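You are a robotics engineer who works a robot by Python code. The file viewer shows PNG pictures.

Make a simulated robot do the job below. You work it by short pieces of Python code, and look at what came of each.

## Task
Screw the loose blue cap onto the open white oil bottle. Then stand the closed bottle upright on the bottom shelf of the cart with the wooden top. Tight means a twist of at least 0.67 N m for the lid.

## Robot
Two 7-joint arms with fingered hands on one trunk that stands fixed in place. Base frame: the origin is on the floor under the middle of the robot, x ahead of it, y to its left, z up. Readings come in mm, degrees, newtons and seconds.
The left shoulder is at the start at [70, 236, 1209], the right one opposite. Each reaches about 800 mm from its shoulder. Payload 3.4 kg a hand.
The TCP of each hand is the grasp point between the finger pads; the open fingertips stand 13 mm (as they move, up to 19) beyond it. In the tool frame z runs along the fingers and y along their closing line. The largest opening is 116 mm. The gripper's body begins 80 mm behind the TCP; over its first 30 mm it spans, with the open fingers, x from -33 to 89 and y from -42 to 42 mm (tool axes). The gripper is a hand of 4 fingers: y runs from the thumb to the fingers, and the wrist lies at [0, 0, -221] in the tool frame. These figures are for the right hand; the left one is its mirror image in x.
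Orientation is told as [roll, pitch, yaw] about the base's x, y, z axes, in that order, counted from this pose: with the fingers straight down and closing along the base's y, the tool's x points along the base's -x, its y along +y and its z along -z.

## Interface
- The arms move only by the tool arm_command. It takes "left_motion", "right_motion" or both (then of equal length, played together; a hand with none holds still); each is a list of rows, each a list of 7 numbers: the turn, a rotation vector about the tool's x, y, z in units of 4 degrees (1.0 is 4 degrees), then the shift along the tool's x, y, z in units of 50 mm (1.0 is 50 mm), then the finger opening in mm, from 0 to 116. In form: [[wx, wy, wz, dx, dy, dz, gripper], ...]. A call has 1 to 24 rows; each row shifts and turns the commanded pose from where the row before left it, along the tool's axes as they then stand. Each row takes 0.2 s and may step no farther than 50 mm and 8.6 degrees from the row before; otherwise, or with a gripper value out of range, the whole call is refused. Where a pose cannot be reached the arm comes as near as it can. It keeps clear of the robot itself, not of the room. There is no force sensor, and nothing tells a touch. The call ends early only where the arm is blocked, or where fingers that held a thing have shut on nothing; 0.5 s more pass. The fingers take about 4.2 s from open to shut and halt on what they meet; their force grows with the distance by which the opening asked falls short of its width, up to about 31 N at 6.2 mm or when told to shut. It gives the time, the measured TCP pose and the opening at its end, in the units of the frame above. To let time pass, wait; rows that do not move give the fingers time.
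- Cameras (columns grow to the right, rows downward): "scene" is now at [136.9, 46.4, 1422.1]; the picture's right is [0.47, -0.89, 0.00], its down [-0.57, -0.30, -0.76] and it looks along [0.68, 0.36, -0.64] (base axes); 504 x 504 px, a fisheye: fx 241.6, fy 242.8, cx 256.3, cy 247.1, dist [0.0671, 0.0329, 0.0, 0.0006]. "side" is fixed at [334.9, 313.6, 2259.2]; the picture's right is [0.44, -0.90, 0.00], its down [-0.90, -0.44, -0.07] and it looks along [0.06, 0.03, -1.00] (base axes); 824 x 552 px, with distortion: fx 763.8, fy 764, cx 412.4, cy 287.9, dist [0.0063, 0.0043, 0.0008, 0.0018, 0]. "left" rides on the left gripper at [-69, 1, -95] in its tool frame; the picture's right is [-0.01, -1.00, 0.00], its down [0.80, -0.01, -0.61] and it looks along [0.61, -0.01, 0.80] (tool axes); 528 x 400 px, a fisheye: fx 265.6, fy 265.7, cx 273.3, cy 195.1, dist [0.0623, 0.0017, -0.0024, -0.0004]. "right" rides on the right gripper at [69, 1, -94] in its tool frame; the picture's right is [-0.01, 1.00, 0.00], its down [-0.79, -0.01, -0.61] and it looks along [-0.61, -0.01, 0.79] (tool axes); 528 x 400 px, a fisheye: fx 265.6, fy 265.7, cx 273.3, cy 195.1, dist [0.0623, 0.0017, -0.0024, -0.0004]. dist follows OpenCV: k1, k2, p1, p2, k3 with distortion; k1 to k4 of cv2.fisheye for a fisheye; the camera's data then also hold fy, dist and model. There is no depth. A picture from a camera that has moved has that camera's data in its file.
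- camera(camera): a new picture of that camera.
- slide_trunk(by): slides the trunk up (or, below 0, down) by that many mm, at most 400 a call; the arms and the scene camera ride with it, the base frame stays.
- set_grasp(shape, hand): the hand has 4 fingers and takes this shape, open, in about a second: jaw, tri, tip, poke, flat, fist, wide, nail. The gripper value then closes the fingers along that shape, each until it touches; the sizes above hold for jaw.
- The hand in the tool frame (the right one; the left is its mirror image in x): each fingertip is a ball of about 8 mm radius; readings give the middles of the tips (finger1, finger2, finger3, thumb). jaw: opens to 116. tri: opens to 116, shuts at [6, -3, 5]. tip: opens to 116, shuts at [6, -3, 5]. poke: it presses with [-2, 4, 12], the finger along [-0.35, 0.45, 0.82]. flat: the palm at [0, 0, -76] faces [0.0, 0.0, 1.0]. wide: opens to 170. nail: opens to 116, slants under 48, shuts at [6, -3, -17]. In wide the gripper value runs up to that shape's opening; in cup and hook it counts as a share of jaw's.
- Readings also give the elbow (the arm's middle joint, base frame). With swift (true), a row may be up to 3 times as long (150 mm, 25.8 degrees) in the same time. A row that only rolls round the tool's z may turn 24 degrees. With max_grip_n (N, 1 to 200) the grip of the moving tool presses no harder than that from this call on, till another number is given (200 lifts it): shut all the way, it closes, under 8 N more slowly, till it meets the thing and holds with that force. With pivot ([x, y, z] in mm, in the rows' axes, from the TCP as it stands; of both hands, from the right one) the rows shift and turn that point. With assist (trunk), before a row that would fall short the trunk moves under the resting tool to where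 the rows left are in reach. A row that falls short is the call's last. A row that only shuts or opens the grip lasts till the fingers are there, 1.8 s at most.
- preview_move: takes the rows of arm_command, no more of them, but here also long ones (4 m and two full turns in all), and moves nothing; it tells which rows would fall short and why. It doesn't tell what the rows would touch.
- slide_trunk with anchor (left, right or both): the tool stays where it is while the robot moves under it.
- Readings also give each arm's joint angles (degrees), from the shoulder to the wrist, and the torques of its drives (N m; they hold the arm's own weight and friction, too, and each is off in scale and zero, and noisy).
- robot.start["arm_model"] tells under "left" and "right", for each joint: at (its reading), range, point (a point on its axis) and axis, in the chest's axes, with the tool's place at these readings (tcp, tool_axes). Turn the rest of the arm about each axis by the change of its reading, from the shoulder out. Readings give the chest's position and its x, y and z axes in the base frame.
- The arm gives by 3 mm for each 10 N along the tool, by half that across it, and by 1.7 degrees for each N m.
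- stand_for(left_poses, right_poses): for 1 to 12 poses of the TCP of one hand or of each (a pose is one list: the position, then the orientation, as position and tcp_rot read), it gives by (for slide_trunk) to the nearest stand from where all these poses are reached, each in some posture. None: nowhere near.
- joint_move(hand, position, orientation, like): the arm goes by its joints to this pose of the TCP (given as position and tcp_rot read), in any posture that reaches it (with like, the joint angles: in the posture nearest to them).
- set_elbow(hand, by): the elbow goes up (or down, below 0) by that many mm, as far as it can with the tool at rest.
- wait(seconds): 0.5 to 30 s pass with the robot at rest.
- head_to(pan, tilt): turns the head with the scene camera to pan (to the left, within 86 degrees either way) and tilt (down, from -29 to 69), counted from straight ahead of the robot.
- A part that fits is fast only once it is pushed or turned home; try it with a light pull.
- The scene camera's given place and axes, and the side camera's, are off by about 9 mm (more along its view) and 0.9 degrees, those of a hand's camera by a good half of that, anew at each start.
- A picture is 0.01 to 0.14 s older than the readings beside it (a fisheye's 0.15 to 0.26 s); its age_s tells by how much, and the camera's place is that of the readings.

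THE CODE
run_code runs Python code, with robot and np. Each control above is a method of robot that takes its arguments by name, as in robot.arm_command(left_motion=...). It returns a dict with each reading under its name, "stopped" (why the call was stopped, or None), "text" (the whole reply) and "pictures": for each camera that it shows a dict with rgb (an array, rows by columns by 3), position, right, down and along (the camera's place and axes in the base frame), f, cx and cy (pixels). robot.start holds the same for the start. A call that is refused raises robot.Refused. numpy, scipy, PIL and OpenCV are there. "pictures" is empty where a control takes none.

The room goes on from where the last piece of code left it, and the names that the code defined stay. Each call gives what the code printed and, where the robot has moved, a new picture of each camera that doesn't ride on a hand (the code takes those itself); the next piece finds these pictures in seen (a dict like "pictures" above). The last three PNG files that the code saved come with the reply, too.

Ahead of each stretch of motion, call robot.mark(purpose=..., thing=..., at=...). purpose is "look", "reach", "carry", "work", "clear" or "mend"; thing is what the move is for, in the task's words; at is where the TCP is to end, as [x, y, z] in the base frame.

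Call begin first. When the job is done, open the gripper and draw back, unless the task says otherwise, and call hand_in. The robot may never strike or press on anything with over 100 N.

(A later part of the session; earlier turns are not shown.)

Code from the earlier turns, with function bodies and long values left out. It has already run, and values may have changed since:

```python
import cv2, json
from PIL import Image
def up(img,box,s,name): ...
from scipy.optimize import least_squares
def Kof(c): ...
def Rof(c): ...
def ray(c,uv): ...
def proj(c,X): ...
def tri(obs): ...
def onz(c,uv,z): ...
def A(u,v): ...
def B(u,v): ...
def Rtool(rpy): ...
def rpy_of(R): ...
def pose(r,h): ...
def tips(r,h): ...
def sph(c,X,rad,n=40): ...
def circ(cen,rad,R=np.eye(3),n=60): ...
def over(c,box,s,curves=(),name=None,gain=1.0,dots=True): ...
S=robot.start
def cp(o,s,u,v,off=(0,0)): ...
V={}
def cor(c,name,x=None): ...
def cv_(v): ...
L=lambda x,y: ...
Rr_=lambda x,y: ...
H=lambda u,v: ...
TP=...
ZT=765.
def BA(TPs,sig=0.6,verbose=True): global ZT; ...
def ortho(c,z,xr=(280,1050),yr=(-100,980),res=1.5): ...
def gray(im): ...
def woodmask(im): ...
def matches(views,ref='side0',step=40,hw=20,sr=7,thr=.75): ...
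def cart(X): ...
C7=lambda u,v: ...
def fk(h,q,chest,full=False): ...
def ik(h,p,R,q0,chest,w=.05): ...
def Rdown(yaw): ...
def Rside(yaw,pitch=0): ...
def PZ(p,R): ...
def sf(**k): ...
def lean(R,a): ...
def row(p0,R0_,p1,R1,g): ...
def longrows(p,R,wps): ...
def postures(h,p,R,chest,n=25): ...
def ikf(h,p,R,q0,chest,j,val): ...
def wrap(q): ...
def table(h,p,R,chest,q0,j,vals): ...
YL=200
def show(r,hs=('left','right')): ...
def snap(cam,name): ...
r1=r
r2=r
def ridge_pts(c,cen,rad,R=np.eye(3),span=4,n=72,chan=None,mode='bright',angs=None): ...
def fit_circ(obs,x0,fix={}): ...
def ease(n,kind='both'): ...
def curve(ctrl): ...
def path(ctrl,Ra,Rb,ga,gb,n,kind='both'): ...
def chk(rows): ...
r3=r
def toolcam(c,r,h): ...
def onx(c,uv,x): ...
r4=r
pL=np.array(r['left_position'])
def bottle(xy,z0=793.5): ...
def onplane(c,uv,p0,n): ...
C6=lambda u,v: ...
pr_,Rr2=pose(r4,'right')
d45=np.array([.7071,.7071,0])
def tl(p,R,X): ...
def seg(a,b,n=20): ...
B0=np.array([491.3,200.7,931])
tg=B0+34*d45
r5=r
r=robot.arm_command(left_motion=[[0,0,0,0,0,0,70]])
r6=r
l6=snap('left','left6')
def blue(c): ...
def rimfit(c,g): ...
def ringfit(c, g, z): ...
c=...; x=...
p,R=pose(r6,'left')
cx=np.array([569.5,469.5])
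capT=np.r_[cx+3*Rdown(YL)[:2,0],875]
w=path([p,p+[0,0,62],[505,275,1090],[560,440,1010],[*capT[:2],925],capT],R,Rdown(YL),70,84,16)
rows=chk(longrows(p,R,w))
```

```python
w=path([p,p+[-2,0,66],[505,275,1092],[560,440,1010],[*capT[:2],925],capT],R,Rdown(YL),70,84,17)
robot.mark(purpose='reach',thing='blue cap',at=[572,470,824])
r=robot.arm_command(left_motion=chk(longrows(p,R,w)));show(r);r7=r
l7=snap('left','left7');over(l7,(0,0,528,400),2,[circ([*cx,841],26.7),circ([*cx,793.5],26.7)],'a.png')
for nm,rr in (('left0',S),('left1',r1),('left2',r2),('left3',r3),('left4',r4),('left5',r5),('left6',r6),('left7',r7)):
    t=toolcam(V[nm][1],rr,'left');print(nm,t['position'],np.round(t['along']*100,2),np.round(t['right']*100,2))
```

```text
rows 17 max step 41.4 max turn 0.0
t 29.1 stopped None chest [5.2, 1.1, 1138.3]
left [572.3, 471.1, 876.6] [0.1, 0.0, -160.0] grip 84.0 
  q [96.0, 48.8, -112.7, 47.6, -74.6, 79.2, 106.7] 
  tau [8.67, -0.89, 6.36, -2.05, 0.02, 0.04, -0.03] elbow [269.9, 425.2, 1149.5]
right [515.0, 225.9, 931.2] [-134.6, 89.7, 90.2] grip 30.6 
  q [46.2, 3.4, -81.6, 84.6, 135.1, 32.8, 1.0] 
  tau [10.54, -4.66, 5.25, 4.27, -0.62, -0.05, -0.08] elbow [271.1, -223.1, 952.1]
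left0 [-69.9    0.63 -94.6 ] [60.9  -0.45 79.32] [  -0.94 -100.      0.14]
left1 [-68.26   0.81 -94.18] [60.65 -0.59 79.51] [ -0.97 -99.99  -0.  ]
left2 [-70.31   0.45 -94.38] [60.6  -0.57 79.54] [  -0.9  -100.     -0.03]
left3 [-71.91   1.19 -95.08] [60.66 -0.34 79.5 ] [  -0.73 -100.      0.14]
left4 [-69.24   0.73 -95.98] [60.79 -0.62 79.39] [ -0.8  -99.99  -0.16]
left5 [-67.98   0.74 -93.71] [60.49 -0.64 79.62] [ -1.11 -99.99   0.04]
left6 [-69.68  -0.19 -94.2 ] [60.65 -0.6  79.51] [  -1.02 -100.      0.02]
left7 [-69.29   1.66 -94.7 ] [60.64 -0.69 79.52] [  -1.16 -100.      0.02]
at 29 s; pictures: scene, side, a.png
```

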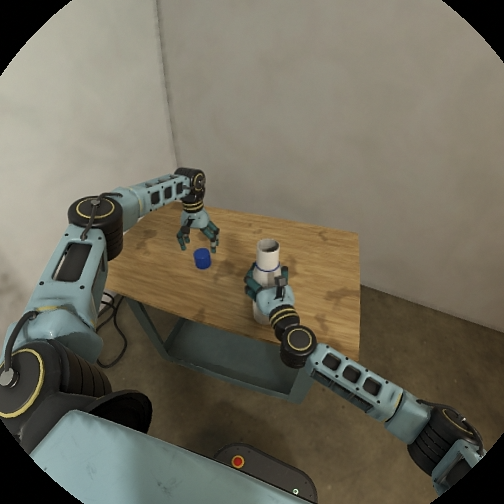

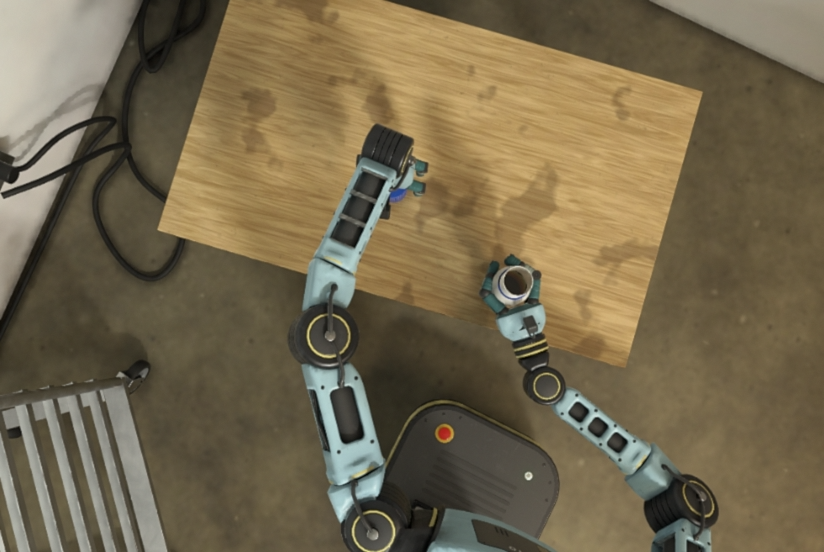

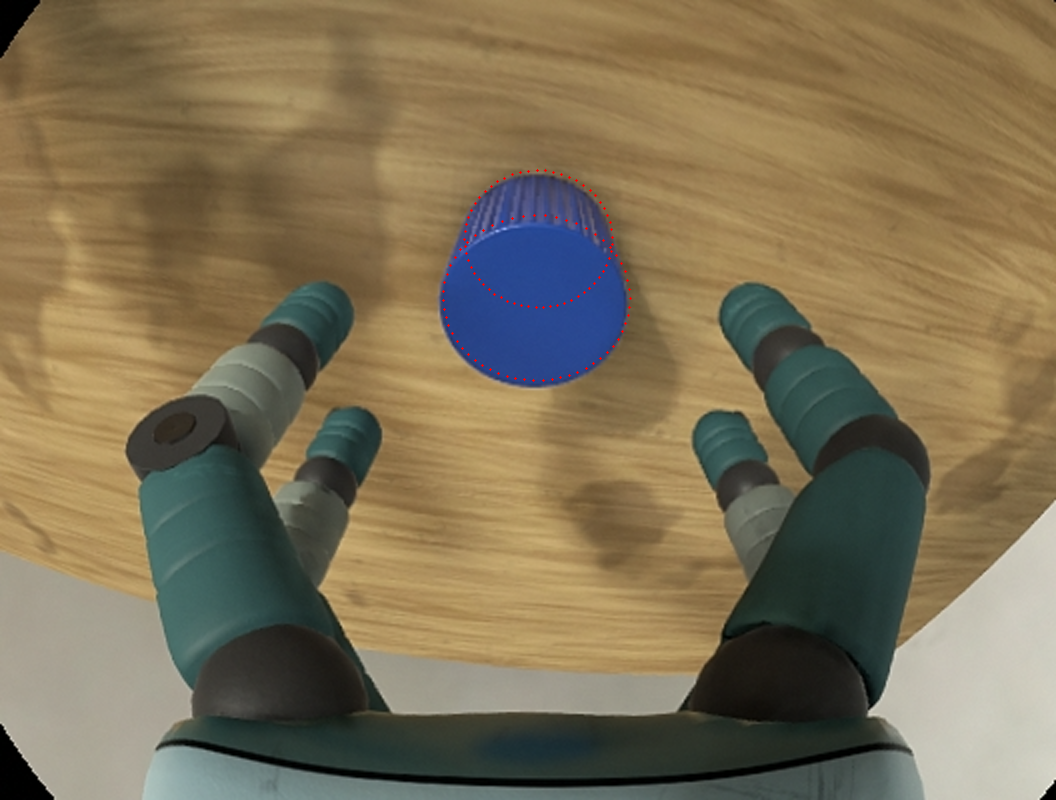

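```python
LV=(('left0',S),('left1',r1),('left2',r2),('left3',r3),('left4',r4),('left5',r5),('left6',r6),('left7',r7))
ts=[toolcam(V[nm][1],rr,'left') for nm,rr in LV]
MT={k:np.mean([t[k] for t in ts],0) for k in('position','right','down','along')}
def remount(nm,rr):
    p,R=pose(rr,'left');d=dict(V[nm][1]);d['position']=p+R@MT['position']
    for k in('right','down','along'): d[k]=R@MT[k]
    V[nm]=('left',d);return cv_(nm)
for nm,rr in LV: remount(nm,rr)
M=matches(['scene0','right0','left1','left2','left7','left4','right2','scene2']);s=BA(TP+M,sig=.5)
for nm,g in (('left1',[397.5,490.5,1042.5]),('left2',[397.5,490.5,1042.5]),('left3',[399.5,490.5,1042.5]),('left4',[492,201.5,1042.5]),('left6',[487,198,1042.5])):
    c=cv_(nm);x,e,n=rimfit(c,g);print(nm,x,round(e,2),n,ringfit(c,x,x[2]-49))
neck=x[:3].copy()
def sil(c,cen,win):
    q=proj(c,cen)[0];b=cv2.GaussianBlur(blue(c),(0,0),.6);x0,y0=int(q[0]-win),int(q[1]-win);x0=max(x0,0);y0=max(y0,0)
    u=cv2.resize(b[y0:y0+2*win,x0:x0+2*win],None,fx=6,fy=6,interpolation=cv2.INTER_CUBIC)
    cs,_=cv2.findContours((u>8).astype(np.uint8),cv2.RETR_EXTERNAL,cv2.CHAIN_APPROX_NONE);k=max(cs,key=cv2.contourArea)[:,0,:]
    return (k[::max(1,len(k)//70)]+.5)/6-.5+[x0,y0]
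def hull_d(c,X,pts):
    h=cv2.convexHull((proj(c,X)).astype(np.float32),returnPoints=False)[:,0];q=proj(c,X)[h]
    e=np.roll(q,-1,0)-q;n=np.c_[e[:,1],-e[:,0]];L=np.linalg.norm(n,axis=1);k=L>1e-6;n=n[k]/L[k,None];q=q[k]
    n*=np.sign(((q-q.mean(0))*n).sum(1))[:,None]
    return ((pts[:,None,:]-q[None])*n[None]).sum(2).max(1)
obs=[(cv_(v),sil(cv_(v),[570,470,820],w_)) for v,w_ in (('left7',70),('left1',35),('right2',30),('side0',25))]
def fcap(x,obs): return np.concatenate([hull_d(c,np.vstack([circ([x[0],x[1],x[2]],x[4]),circ([x[0],x[1],x[3]],x[4])]),pts) for c,pts in obs])
sx=least_squares(lambda x:np.r_[fcap(x,obs),(x[2]-ZT)*5],[570,470,793,841,26.7]);print(sx.x,np.std(sx.fun))
sx=least_squares(lambda x:np.r_[fcap(x,obs[:1]),(x[2]-ZT)*5],[570,470,793,841,26.7]);print(sx.x,np.std(sx.fun));capfit=sx.x
```

```text
{'scene': array([ -2.94,  -2.07, -13.92,   0.13,   0.71,   0.08]), 'side': array([ 5.76, -1.99, -2.77, -0.75, -0.17, -0.36]), 'left': array([ 3.21, -3.22, -6.61, -0.47,  0.3 ,  0.19]), 'right': array([ 9.1 ,  1.93, -0.06, -0.54,  0.2 ,  0.05])} ZT 794.0085484935269 +- 0.4120111516664985 rms 0.5626563596643313
known res [-0.44  0.72  0.28  0.58 -0.48  0.72 -0.23  0.73 -0.58 -0.36 -0.87 -0.11 -0.14 -0.24 -0.68  0.04  1.25 -0.43  1.03  0.12  0.59 -1.34  0.01 -0.27 -2.45 -1.34
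 -2.03 -0.56 -0.08 -0.96 -0.19 -0.18 -0.24 -0.95 -0.43 -0.29]
[ 296.25  842.41  458.08  -79.75 1007.01   16.2 ]
left1 [ 396.31  490.26 1042.87   23.36] 0.09 113 (array([396.62, 490.49, 993.87,  24.  ]), np.float64(0.045518571665647656), 60)
left2 [ 397.82  490.78 1043.32   23.36] 0.11 90 (array([398.03, 490.87, 994.32,  24.  ]), np.float64(0.06077583464885805), 60)
left3 [ 399.81  492.71 1041.79   23.36] 0.16 84 (array([399.2 , 492.46, 992.79,  24.  ]), np.float64(0.04736686244802435), 48)
left4 [ 492.77  203.06 1041.     23.36] 0.1 103 (array([491.99, 202.82, 992.  ,  24.  ]), np.float64(0.05824475371233895), 50)
left6 [ 487.73  198.21 1042.23   23.36] 0.16 114 (array([486.76, 197.7 , 993.23,  24.  ]), np.float64(0.03946771721462383), 60)
[570.49 470.46 794.39 842.55  26.62] 0.5385562073116799
[571.69 470.61 794.01 839.85  27.38] 0.3018412434042947
at 29 s; pictures: none, as the robot has not moved
```

```python
p,R=pose(r7,'left');tg=np.array([571.2,470.5,824.5])
w=path([p,tg],R,Rdown(YL),84,54,8)+[(tg,Rdown(YL),0)]
r=robot.arm_command(left_motion=chk(longrows(p,R,w)));show(r,['left']);print(r['left_fingertips']);r8=r
snap('left','left8');l8=remount('left8',r);over(l8,(150,80,390,300),5,[circ([571.3,470.5,841],27),circ([571.3,470.5,794],27)],'a.png');
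```

```text
rows 9 max step 10.0 max turn 0.0
t 32.5 stopped None chest [5.1, 1.1, 1138.3]
left [569.3, 471.8, 825.2] [0.1, 0.0, -160.0] grip 35.8 
  q [89.3, 47.2, -112.2, 44.7, -73.7, 73.7, 105.3] 
  tau [9.09, 1.05, 6.0, -2.51, 0.06, 0.12, -0.07] elbow [277.5, 417.5, 1126.1]
[[-18.9, 25.5, 4.1], [18.9, 24.8, 4.7], [18.3, -25.1, 3.6], [-20.0, -23.2, 2.6]]
at 32 s; pictures: scene, side, a.png
```

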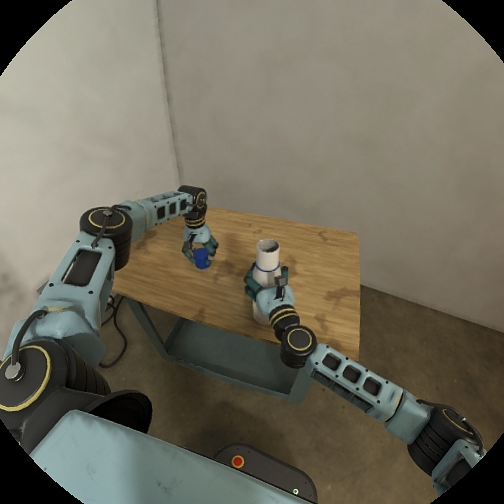

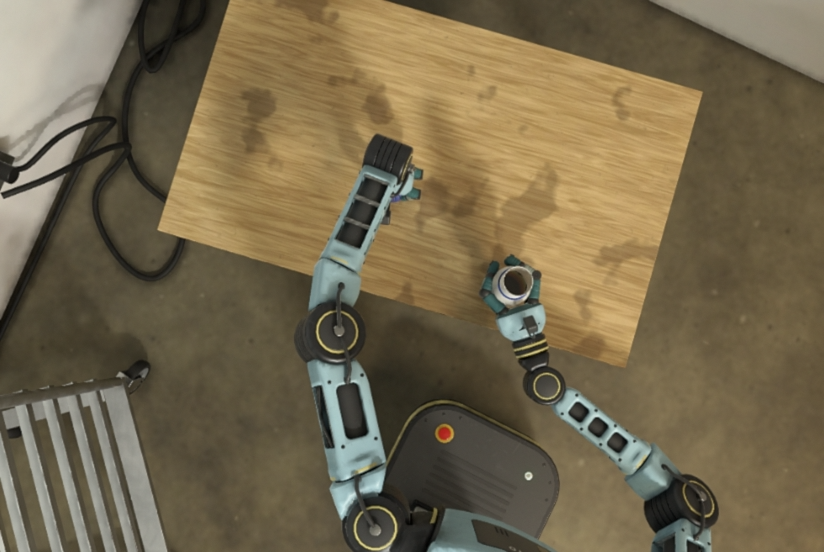

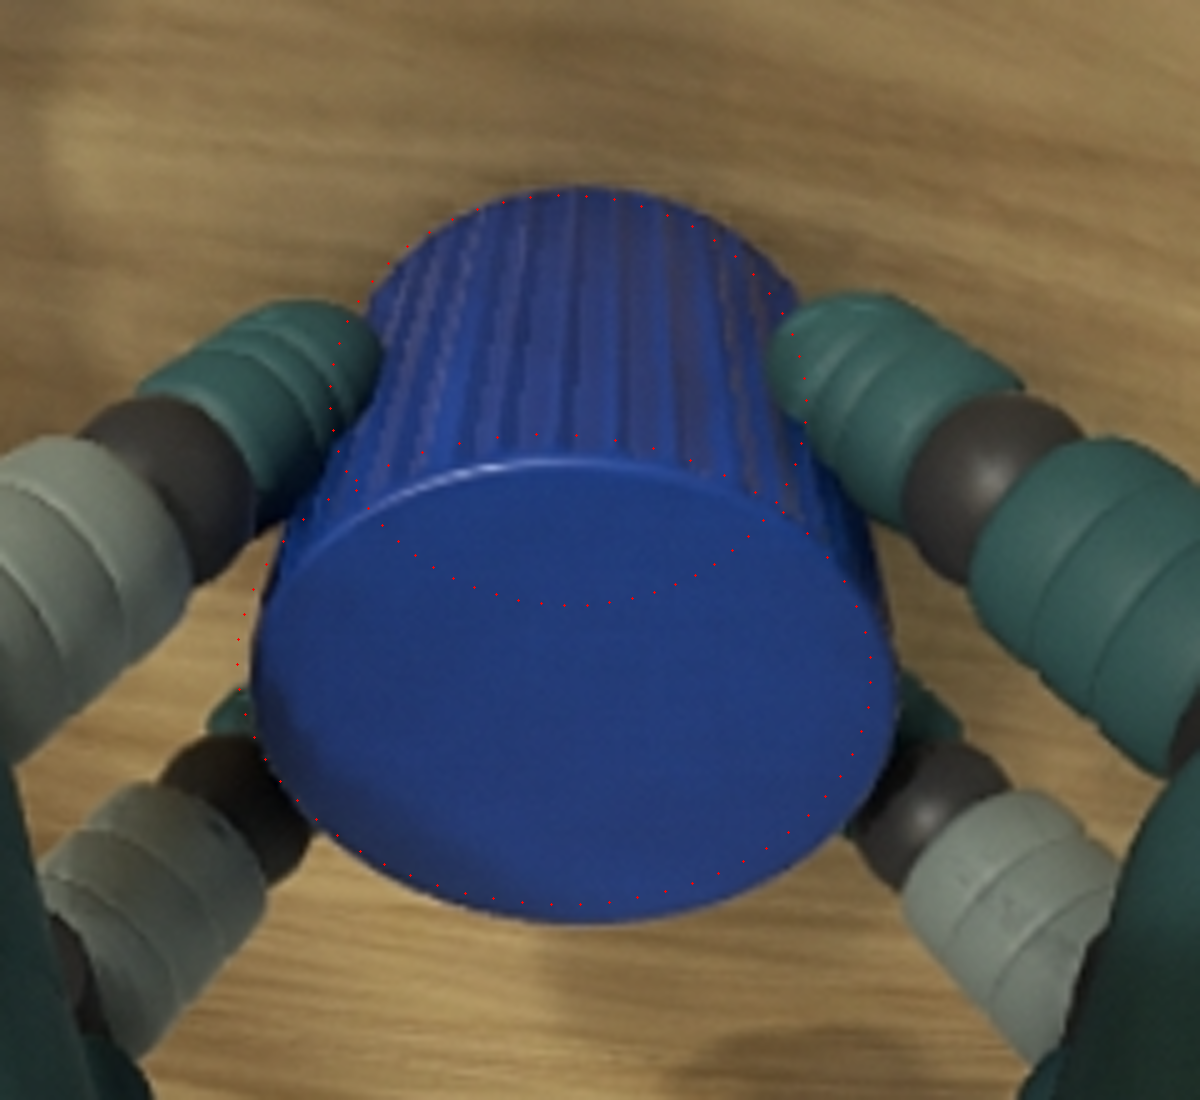

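```python
p,R=np.array([570.6,470.8,824.7]),Rdown(YL);tg=np.array([487.5,198.3,1088])
w=path([p,p+[0,0,80],[552,420,1030],[505,265,1112],[488,202,1110],tg],R,Rdown(204),0,0,20)
rows=chk(longrows(p,R,w));pv=robot.preview_move(left_motion=rows)['text'];print(pv)
if pv.startswith('every'):
    robot.mark(purpose='carry',thing='blue cap',at=[487,198,1030])
    r=robot.arm_command(left_motion=rows);show(r);print(r['left_fingertips']);r9=r
    snap('left','left9');l9=remount('left9',r);over(l9,(150,50,390,300),5,[circ(neck,23.4),circ(neck-[1,.5,49],24)],'a.png')
    c=snap('scene','scene9');over(c,(220,170,320,290),8,[],'b.png')
```

```text
rows 20 max step 36.5 max turn 0.3
every row is in reach
left fingertips at the last pose, as now bent (base frame): [[479.0, 168.0, 1083.0], [514.0, 183.0, 1083.0], [494.0, 229.0, 1083.0], [459.0, 211.0, 1084.0]]
t 37.1 stopped None chest [4.9, 0.4, 1138.3]
left [488.7, 198.6, 1089.1] [-0.2, -0.1, -156.1] grip 35.8 
  q [125.7, 40.6, -108.0, 89.3, -63.8, 96.9, 159.9] 
  tau [7.59, -0.81, 8.53, -3.58, 0.13, 0.16, -0.1] elbow [256.1, 394.7, 1264.3]
right [515.0, 225.9, 931.1] [-128.1, 89.7, 96.8] grip 30.7 
  q [46.2, 3.3, -81.6, 84.4, 135.2, 32.8, 1.0] 
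  tau [10.7, -4.14, 5.28, 4.24, -0.65, -0.03, -0.09] elbow [271.3, -222.1, 952.7]
[[-18.9, 25.5, 4.1], [18.9, 24.8, 4.7], [19.3, -24.0, 3.9], [-20.0, -23.2, 2.6]]
at 37 s; pictures: scene, side, a.png, b.png
```

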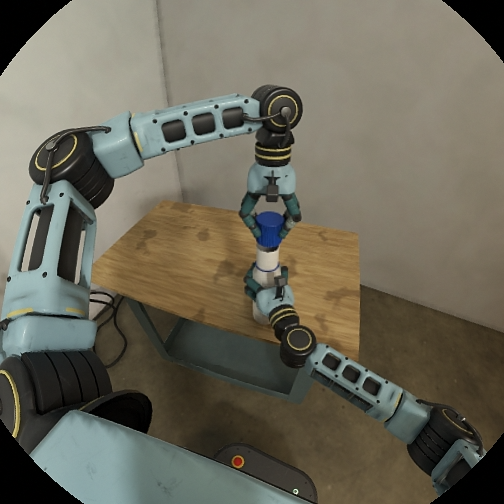

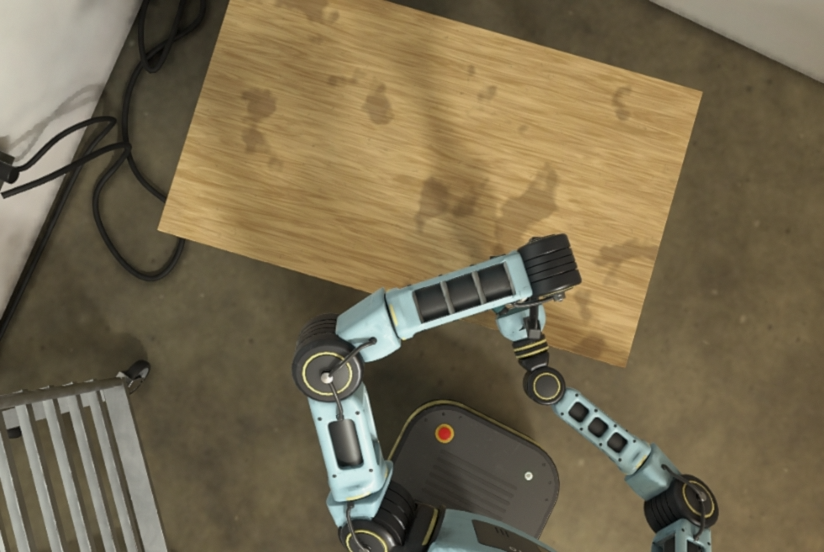

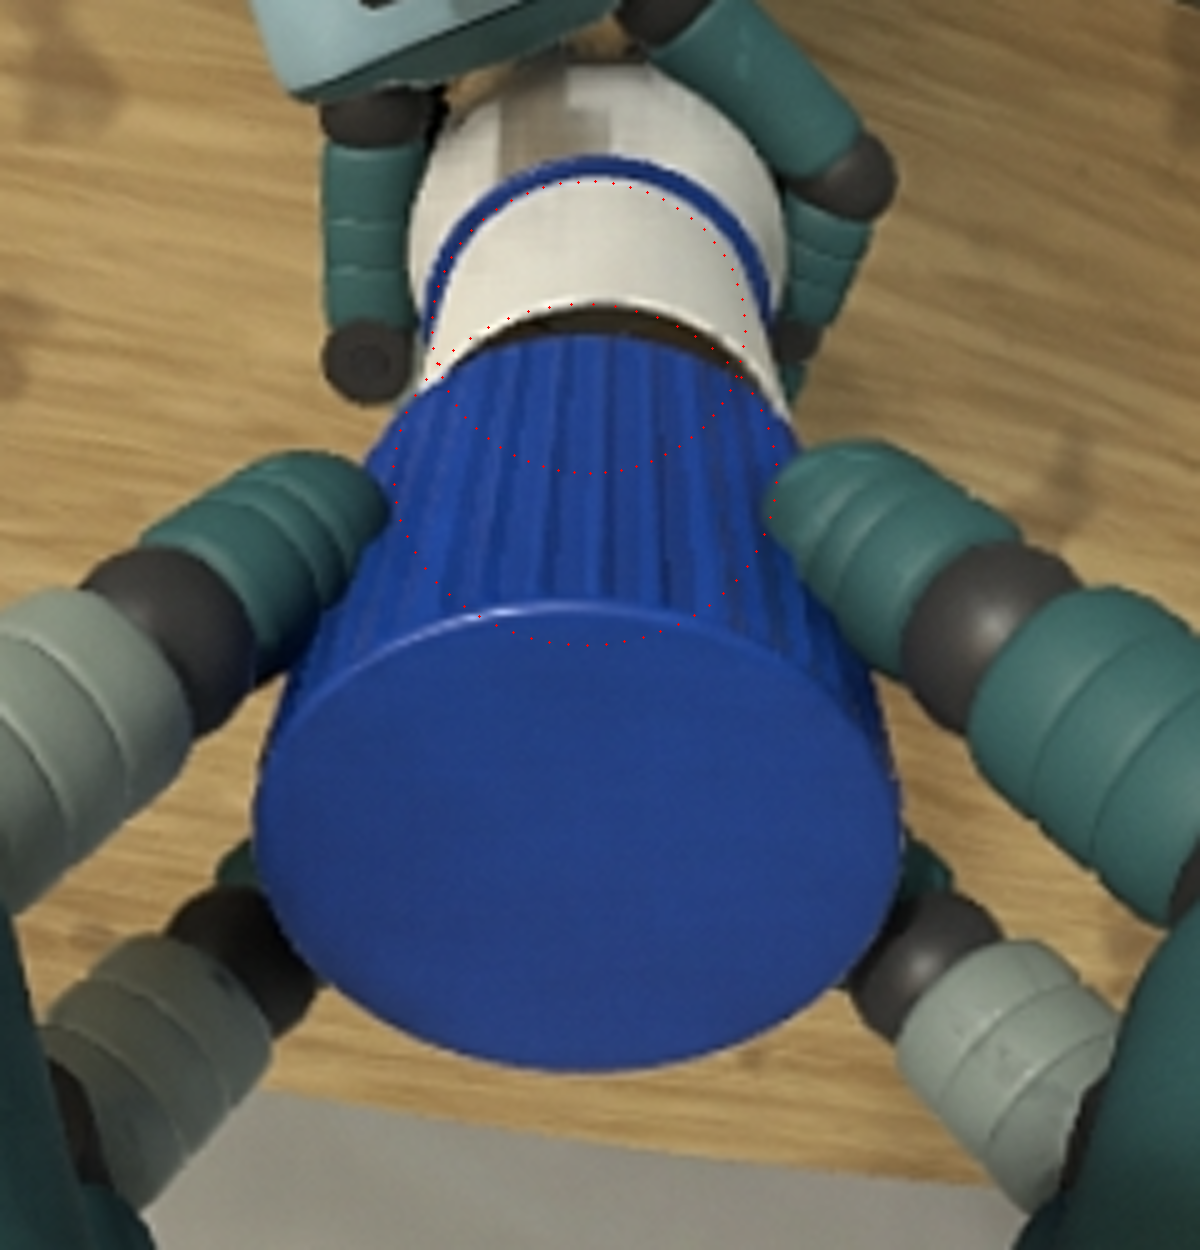

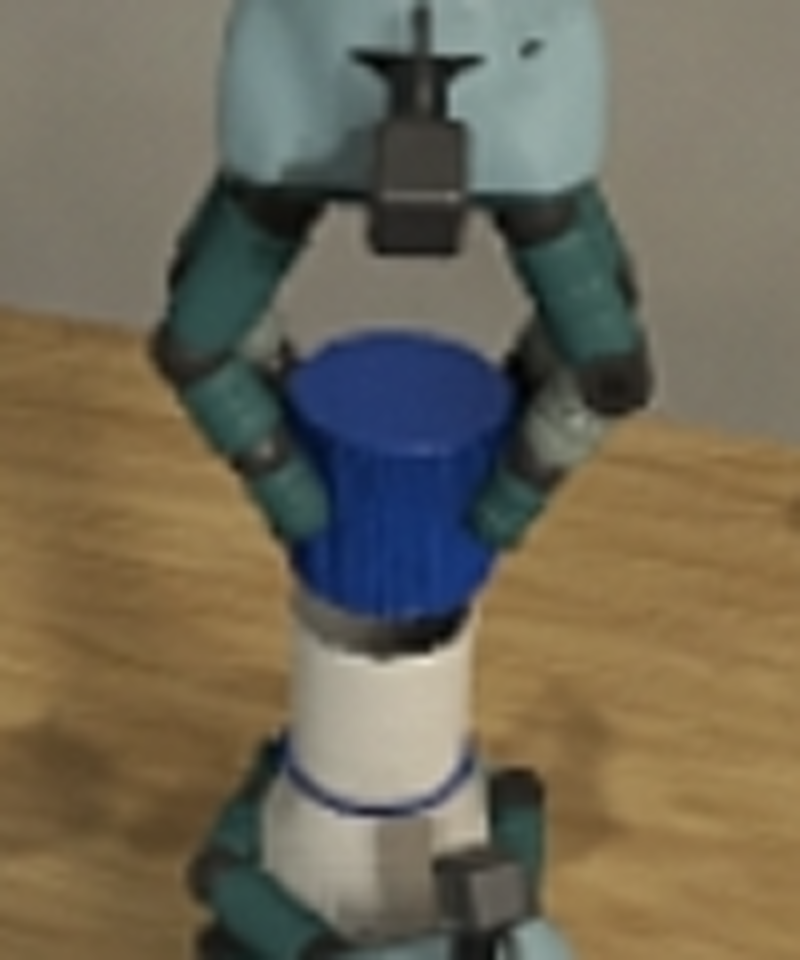

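```python
def captool(nm,rr,rad,zb=30.8,g=(0,0,-18)):
    t=toolcam(cv_(nm),rr,'left');x=np.array([*g,rad],float)
    for sp in (8,3):
        pp=ridge_pts(t,x[:3],rad,span=sp,n=180,chan=blue(t),mode='fall')
        X=np.array([onz(t,u,x[2]) for u in pp]);k=X[:,0]-x[0]>-6
        x,e,n=fit_circ([(t,pp[k])],x,{3:rad})
    y=np.array([x[0],x[1],zb,rad])
    for sp in (6,3):
        pp=ridge_pts(t,y[:3],rad,span=sp,n=240,chan=blue(t),mode='fall')
        X=np.array([onz(t,u,y[2]) for u in pp]);k=X[:,0]-y[0]<-16
        y,e2,n2=fit_circ([(t,pp[k])],y,{3:rad,2:zb})
    return x,y,(round(e,2),n,round(e2,2),n2)
for rad in (26.5,27,27.5):
    print(rad);print(' 7',captool('left7',r7,rad,82.8,(0,0,34)));print(' 8',captool('left8',r8,rad));print(' 9',captool('left9',r9,rad))
t9=toolcam(l9,r9,'left')
for zr in (45,46.5,48):
    pp=ridge_pts(t9,[-1,-1,zr],23,span=4,n=240,chan=-t9['rgb'][...,0].astype(float),mode='fall')
    X=np.array([onz(t9,u,zr) for u in pp]);k=X[:,0]<-15
    print(zr,'rim inner',fit_circ([(t9,pp[k])],[-1,-1,zr,22.9],{2:zr,3:22.9}),'ring',ringfit(t9,np.array([-1.5,-1.]),zr+49))
```

```text
26.5
 7 (array([-2.13,  0.11, 33.68, 26.5 ]), array([-2.2 ,  0.08, 82.8 , 26.5 ]), (np.float64(0.07), 103, np.float64(0.07), 71))
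 8 (array([  0.16,  -0.01, -19.65,  26.5 ]), array([-0.21, -0.22, 30.8 , 26.5 ]), (np.float64(0.11), 99, np.float64(0.05), 71))
 9 (array([ -0.49,  -0.26, -19.91,  26.5 ]), array([-0.48, -0.51, 30.8 , 26.5 ]), (np.float64(0.07), 103, np.float64(0.11), 71))
27
 7 (array([-0.74,  0.15, 36.15, 27.  ]), array([-1.63,  0.08, 82.8 , 27.  ]), (np.float64(0.07), 103, np.float64(0.07), 71))
 8 (array([  1.6 ,   0.03, -18.17,  27.  ]), array([ 0.35, -0.24, 30.8 , 27.  ]), (np.float64(0.11), 99, np.float64(0.05), 72))
 9 (array([  0.95,  -0.22, -18.44,  27.  ]), array([ 0.08, -0.52, 30.8 , 27.  ]), (np.float64(0.07), 103, np.float64(0.06), 71))
27.5
 7 (array([ 0.65,  0.2 , 38.62, 27.5 ]), array([-1.06,  0.06, 82.8 , 27.5 ]), (np.float64(0.07), 103, np.float64(0.08), 73))
 8 (array([  3.05,   0.07, -16.69,  27.5 ]), array([ 0.91, -0.25, 30.8 , 27.5 ]), (np.float64(0.11), 99, np.float64(0.05), 73))
 9 (array([  2.37,  -0.18, -16.97,  27.5 ]), array([ 0.66, -0.52, 30.8 , 27.5 ]), (np.float64(0.07), 103, np.float64(0.07), 73))
45 rim inner (array([-2.24, -1.74, 45.  , 22.9 ]), np.float64(0.07416056651349656), 72) ring (array([-3.24, -1.21, 94.  , 24.  ]), np.float64(0.04517511665705953), 60)
46.5 rim inner (array([-1.73, -1.76, 46.5 , 22.9 ]), np.float64(0.09697657231108359), 72) ring (array([-2.89, -1.21, 95.5 , 24.  ]), np.float64(0.05051960421416091), 60)
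48 rim inner (array([-1.23, -1.78, 48.  , 22.9 ]), np.float64(0.10924089219859923), 71) ring (array([-2.54, -1.21, 97.  , 24.  ]), np.float64(0.06516121323883972), 60)
at 37 s; pictures: none, as the robot has not moved
```

```python
def force(r,rb,h):
    p,R,pts,axs=fk(h,r[h+'_joint angles'],np.array(r['chest position']),True)
    J=np.cross(axs,(p-pts)/1000);dt=np.array(r[h+'_joint torques'])-rb[h+'_joint torques']
    w=1/np.array([.6,.6,.5,.4,.12,.12,.1]);return -np.linalg.lstsq(J*w[:,None],dt*w,rcond=None)[0]
def rel(d,n,g=0,kind='both',turn=0):
    e=np.diff(np.r_[0,ease(n,kind)]);return [[0,0,float(turn*a/4),*[float(v*a/50) for v in d],g] for a in e]
rows=rel([0,0,24],6)
for k,f in ((0,.4),(1,.4),(2,.2)): rows[k][3]=-1.3*f/50;rows[k][4]=-1.2*f/50
r=robot.arm_command(left_motion=rows);show(r,['left']);print('F',force(r,r9,'left'));r10=r
snap('left','left10');l10=remount('left10',r);over(l10,(150,50,390,300),4,[],'a.png')
print(captool('left10',r,26.5,30.2));print(ringfit(toolcam(l10,r,'left'),np.array([-1.5,-0.]),71.5))
c=snap('scene','scene10');over(c,(220,170,320,290),7,[],'b.png');
```

```text
t 38.9 stopped None chest [1.3, -0.5, 1139.3]
left [483.4, 195.6, 1071.1] [0.1, 0.8, -156.1] grip 35.8 
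  q [124.5, 42.3, -108.6, 92.9, -65.5, 94.1, 161.3] 
  tau [2.5, -1.88, 1.23, -0.85, 0.01, 0.15, -0.01] elbow [256.6, 398.7, 1255.3]
F [-0.44 -0.48 18.02]
(array([ -0.23,  -0.74, -20.42,  26.5 ]), array([ 0.13, -0.62, 30.2 , 26.5 ]), (np.float64(0.07), 103, np.float64(0.06), 71))
(array([-1.64, -0.41, 71.5 , 24.  ]), np.float64(0.09082565559958411), 60)
at 39 s; pictures: scene, side, a.png, b.png
```

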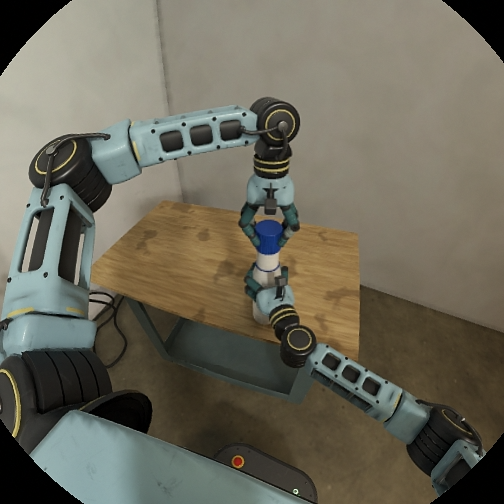

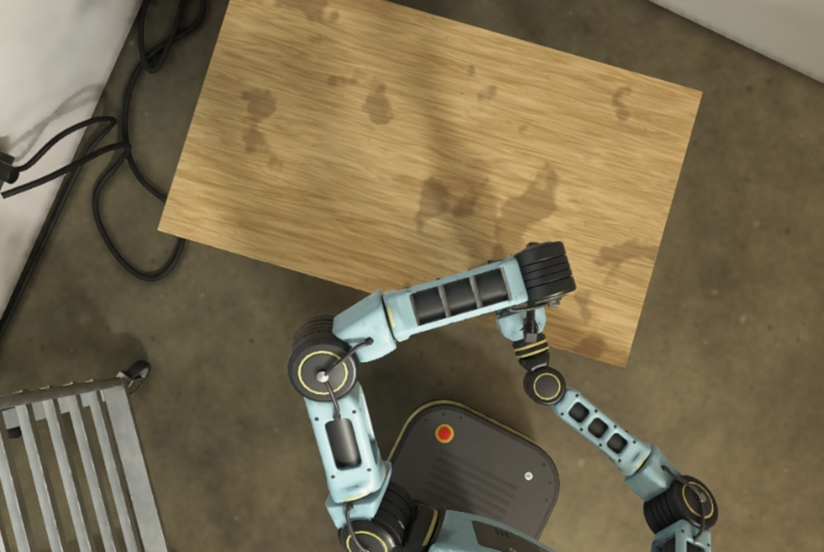

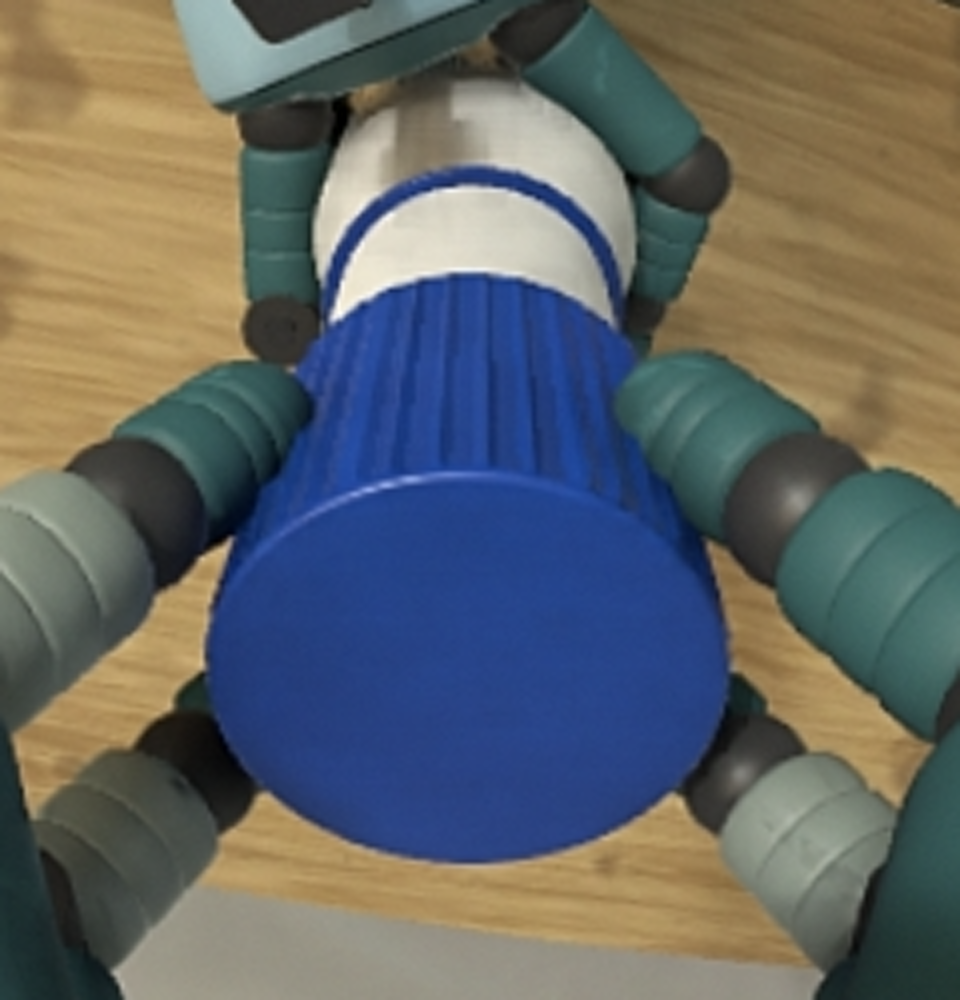

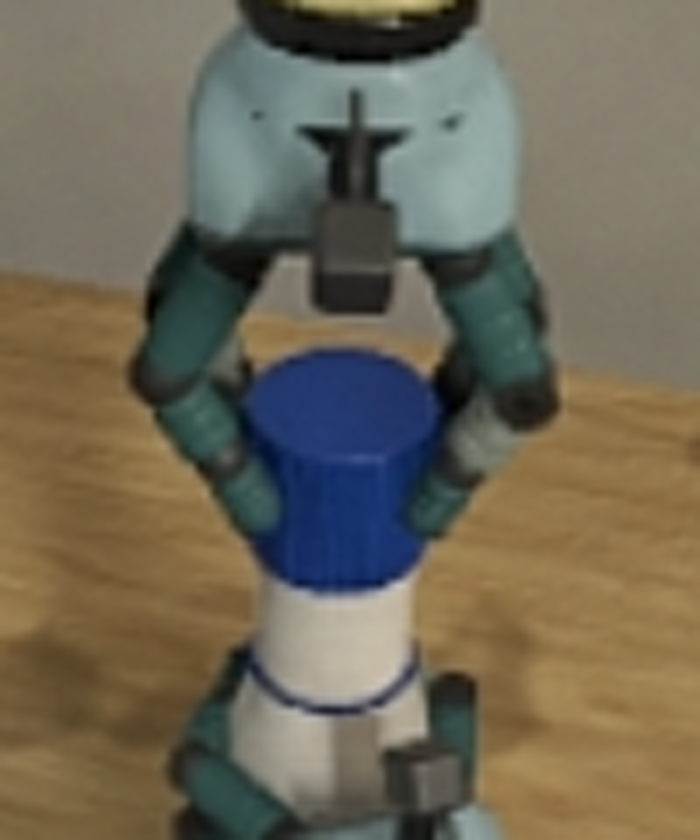

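```python
show(r10,['right'])
def ringpts(t,g,z,lim=0.0):
    x=np.array([g[0],g[1],z,24.])
    for sp in (6,2.5):
        pp=ridge_pts(t,x[:3],24,span=sp,n=240,chan=t['rgb'].astype(float).mean(2),mode='fall')
        X=np.array([onz(t,u,z) for u in pp]);k=(X[:,0]-x[0])<-24*(lim+.35)
        x,e,n=fit_circ([(t,pp[k])],x,{2:z,3:24})
    return pp[k],x
RP={}
for nm,rr,g in (('left1',r1,[-3,0,99.6]),('left2',r2,[-2,0,29]),('left3',r3,[3,-2,-20]),('left6',r6,[-4.5,0,-21])):
    t=toolcam(cv_(nm),rr,'left');x,e,n=rimfit(t,g);pp,y=ringpts(t,x,x[2]+49,.3 if nm=='left3' else 0)
    RP[nm]=(t,pp,x)
    print(nm,'rim',x,'ring free r,z with xy of rim',fit_circ([(t,pp)],y,{0:x[0],1:x[1]})[0]-[0,0,x[2],0],'free xy,r',fit_circ([(t,pp)],y,{2:x[2]+49}))
for nm,rr,z in (('left9',r9,95.5),('left10',r10,78)):
    t=toolcam(cv_(nm),rr,'left');pp,y=ringpts(t,[-1,-1],z);RP[nm]=(t,pp,y)
    print(nm,fit_circ([(t,pp)],y,{2:z}),fit_circ([(t,pp)],y,{3:23.8}))
c=snap('right','right10');a=over(c,(0,0,528,400),2);b=over(cv_('right6'),(0,0,528,400),2);Image.fromarray(np.vstack([a[:400],b[:400]])).save('a.png')
Image.fromarray(np.hstack([over(cv_(v),(245,205,292,280),12) for v in('scene9','scene10')])).save('b.png')
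```

```text
t 38.9 stopped None chest [1.3, -0.5, 1139.3]
right [514.9, 225.4, 931.2] [-130.3, 89.3, 94.7] grip 30.6 
  q [46.0, 3.2, -81.4, 83.9, 134.6, 32.3, 1.5] 
  tau [11.92, -6.1, 5.1, 5.68, -0.82, -0.28, -0.23] elbow [271.3, -222.1, 952.7]
left1 rim [-2.84  0.62 99.59 23.36] ring free r,z with xy of rim [-2.84  0.62 46.76 24.02] free xy,r (array([ -2.17,   0.63, 148.59,  24.24]), np.float64(0.0731193972620261), 93)
left2 rim [-2.27 -0.46 28.83 23.36] ring free r,z with xy of rim [-2.27 -0.46 47.96 23.86] free xy,r (array([-1.82, -0.47, 77.83, 24.  ]), np.float64(0.07293653465049843), 93)
left3 rim [  2.83  -2.09 -20.12  23.36] ring free r,z with xy of rim [ 2.83 -2.09 49.57 24.25] free xy,r (array([ 2.35, -1.92, 28.88, 24.03]), np.float64(0.06696914599271153), 64)
left6 rim [ -4.48   0.17 -20.8   23.36] ring free r,z with xy of rim [-4.48  0.17 50.19 24.54] free xy,r (array([-5.24,  0.32, 28.2 , 24.24]), np.float64(0.055510802885684996), 93)
left9 (array([-2.84, -1.17, 95.5 , 24.01]), np.float64(0.08043594928885511), 93) (array([-3.51, -1.19, 93.71, 23.8 ]), np.float64(0.07767088925509569), 93)
left10 (array([ 0.48, -0.32, 78.  , 24.21]), np.float64(0.08868733365974535), 93) (array([-0.85, -0.36, 74.91, 23.8 ]), np.float64(0.08964493982140453), 93)
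at 39 s; pictures: a.png, b.png
```

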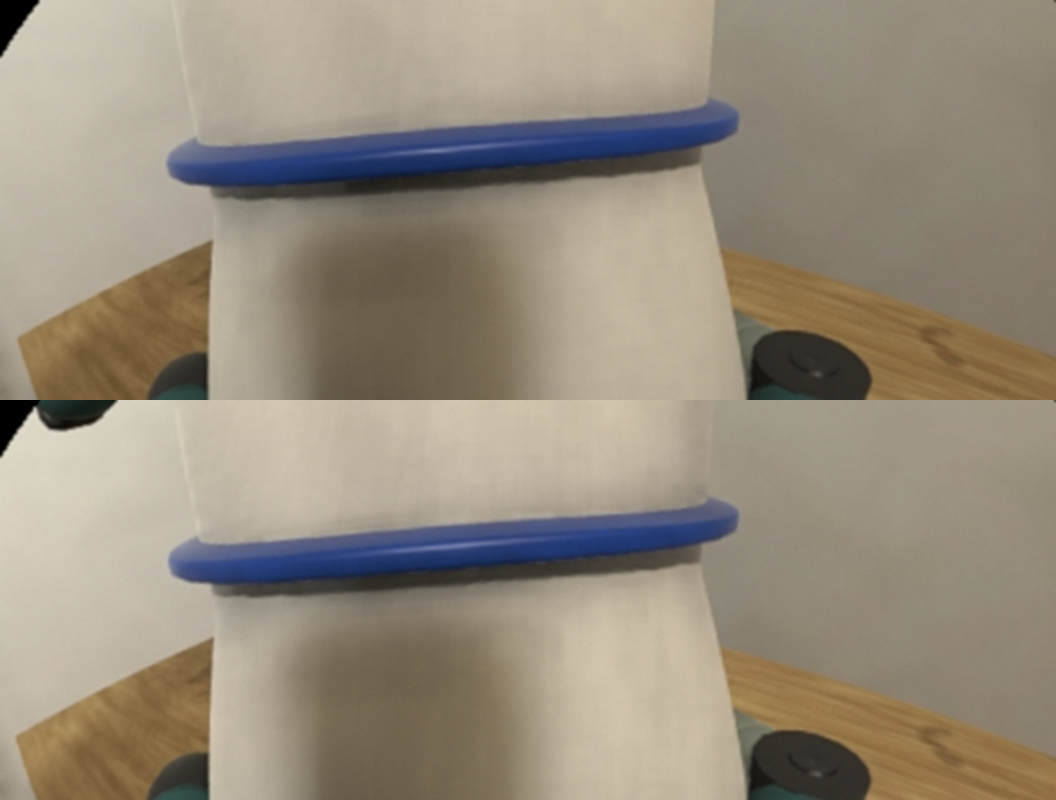

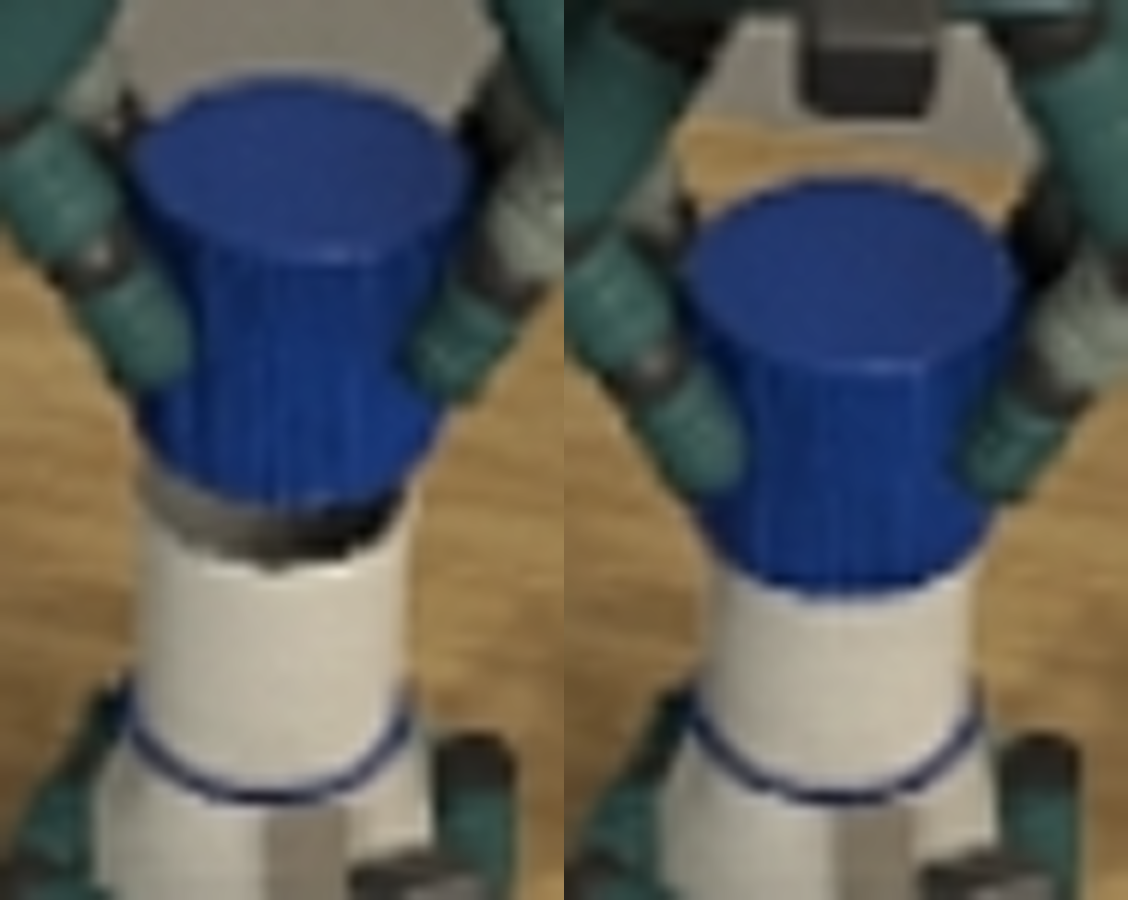

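```python
robot.mark(purpose='work',thing='blue cap',at=[487,198,1030])
r=robot.arm_command(left_motion=rel([0,0,-2.5],5,turn=25));show(r);print('F',force(r,r9,'left'),force(r,r9,'right'));r11=r
def measure(nm,r,zr):
    snap('left',nm);c=remount(nm,r);t=toolcam(c,r,'left')
    print('cap',captool(nm,r,26.5,30.0));pp,y=ringpts(t,[0,0],zr);print('ring',fit_circ([(t,pp)],y,{2:zr}),fit_circ([(t,pp)],y,{3:24.05}));return c
c=measure('left11',r,r['left_position'][2]-993.5);over(c,(150,50,390,300),4,[],'a.png')
snap('scene','scene11');Image.fromarray(np.hstack([over(cv_(v),(245,205,292,280),12) for v in('scene10','scene11')])).save('b.png')
```

```text
t 40.5 stopped None chest [3.8, 2.5, 1137.5]
left [484.3, 198.5, 1064.8] [-0.1, 0.0, 179.0] grip 35.8 
  q [121.9, 43.0, -105.6, 93.2, -67.0, 95.5, 137.1] 
  tau [7.53, -1.77, 8.59, -2.51, 0.36, 0.28, -0.04] elbow [258.7, 400.5, 1248.0]
right [514.6, 225.7, 931.2] [-149.4, 89.5, 75.5] grip 30.6 
  q [45.9, 3.3, -81.5, 84.4, 134.5, 32.8, 1.3] 
  tau [11.45, -4.45, 6.21, 4.03, -0.7, 0.13, -0.06] elbow [269.2, -221.7, 949.5]
F [1.39 0.66 0.55] [-2.63 -1.74 -0.71]
cap (array([ -0.47,  -0.83, -20.18,  26.5 ]), array([-0.23, -0.83, 30.  , 26.5 ]), (np.float64(0.07), 96, np.float64(0.05), 69))
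ring (array([-0.34,  0.2 , 71.3 , 23.92]), np.float64(0.08781680993249452), 93) (array([ 0.05,  0.22, 72.15, 24.05]), np.float64(0.09272180505616845), 93)
at 40 s; pictures: scene, side, a.png, b.png
```

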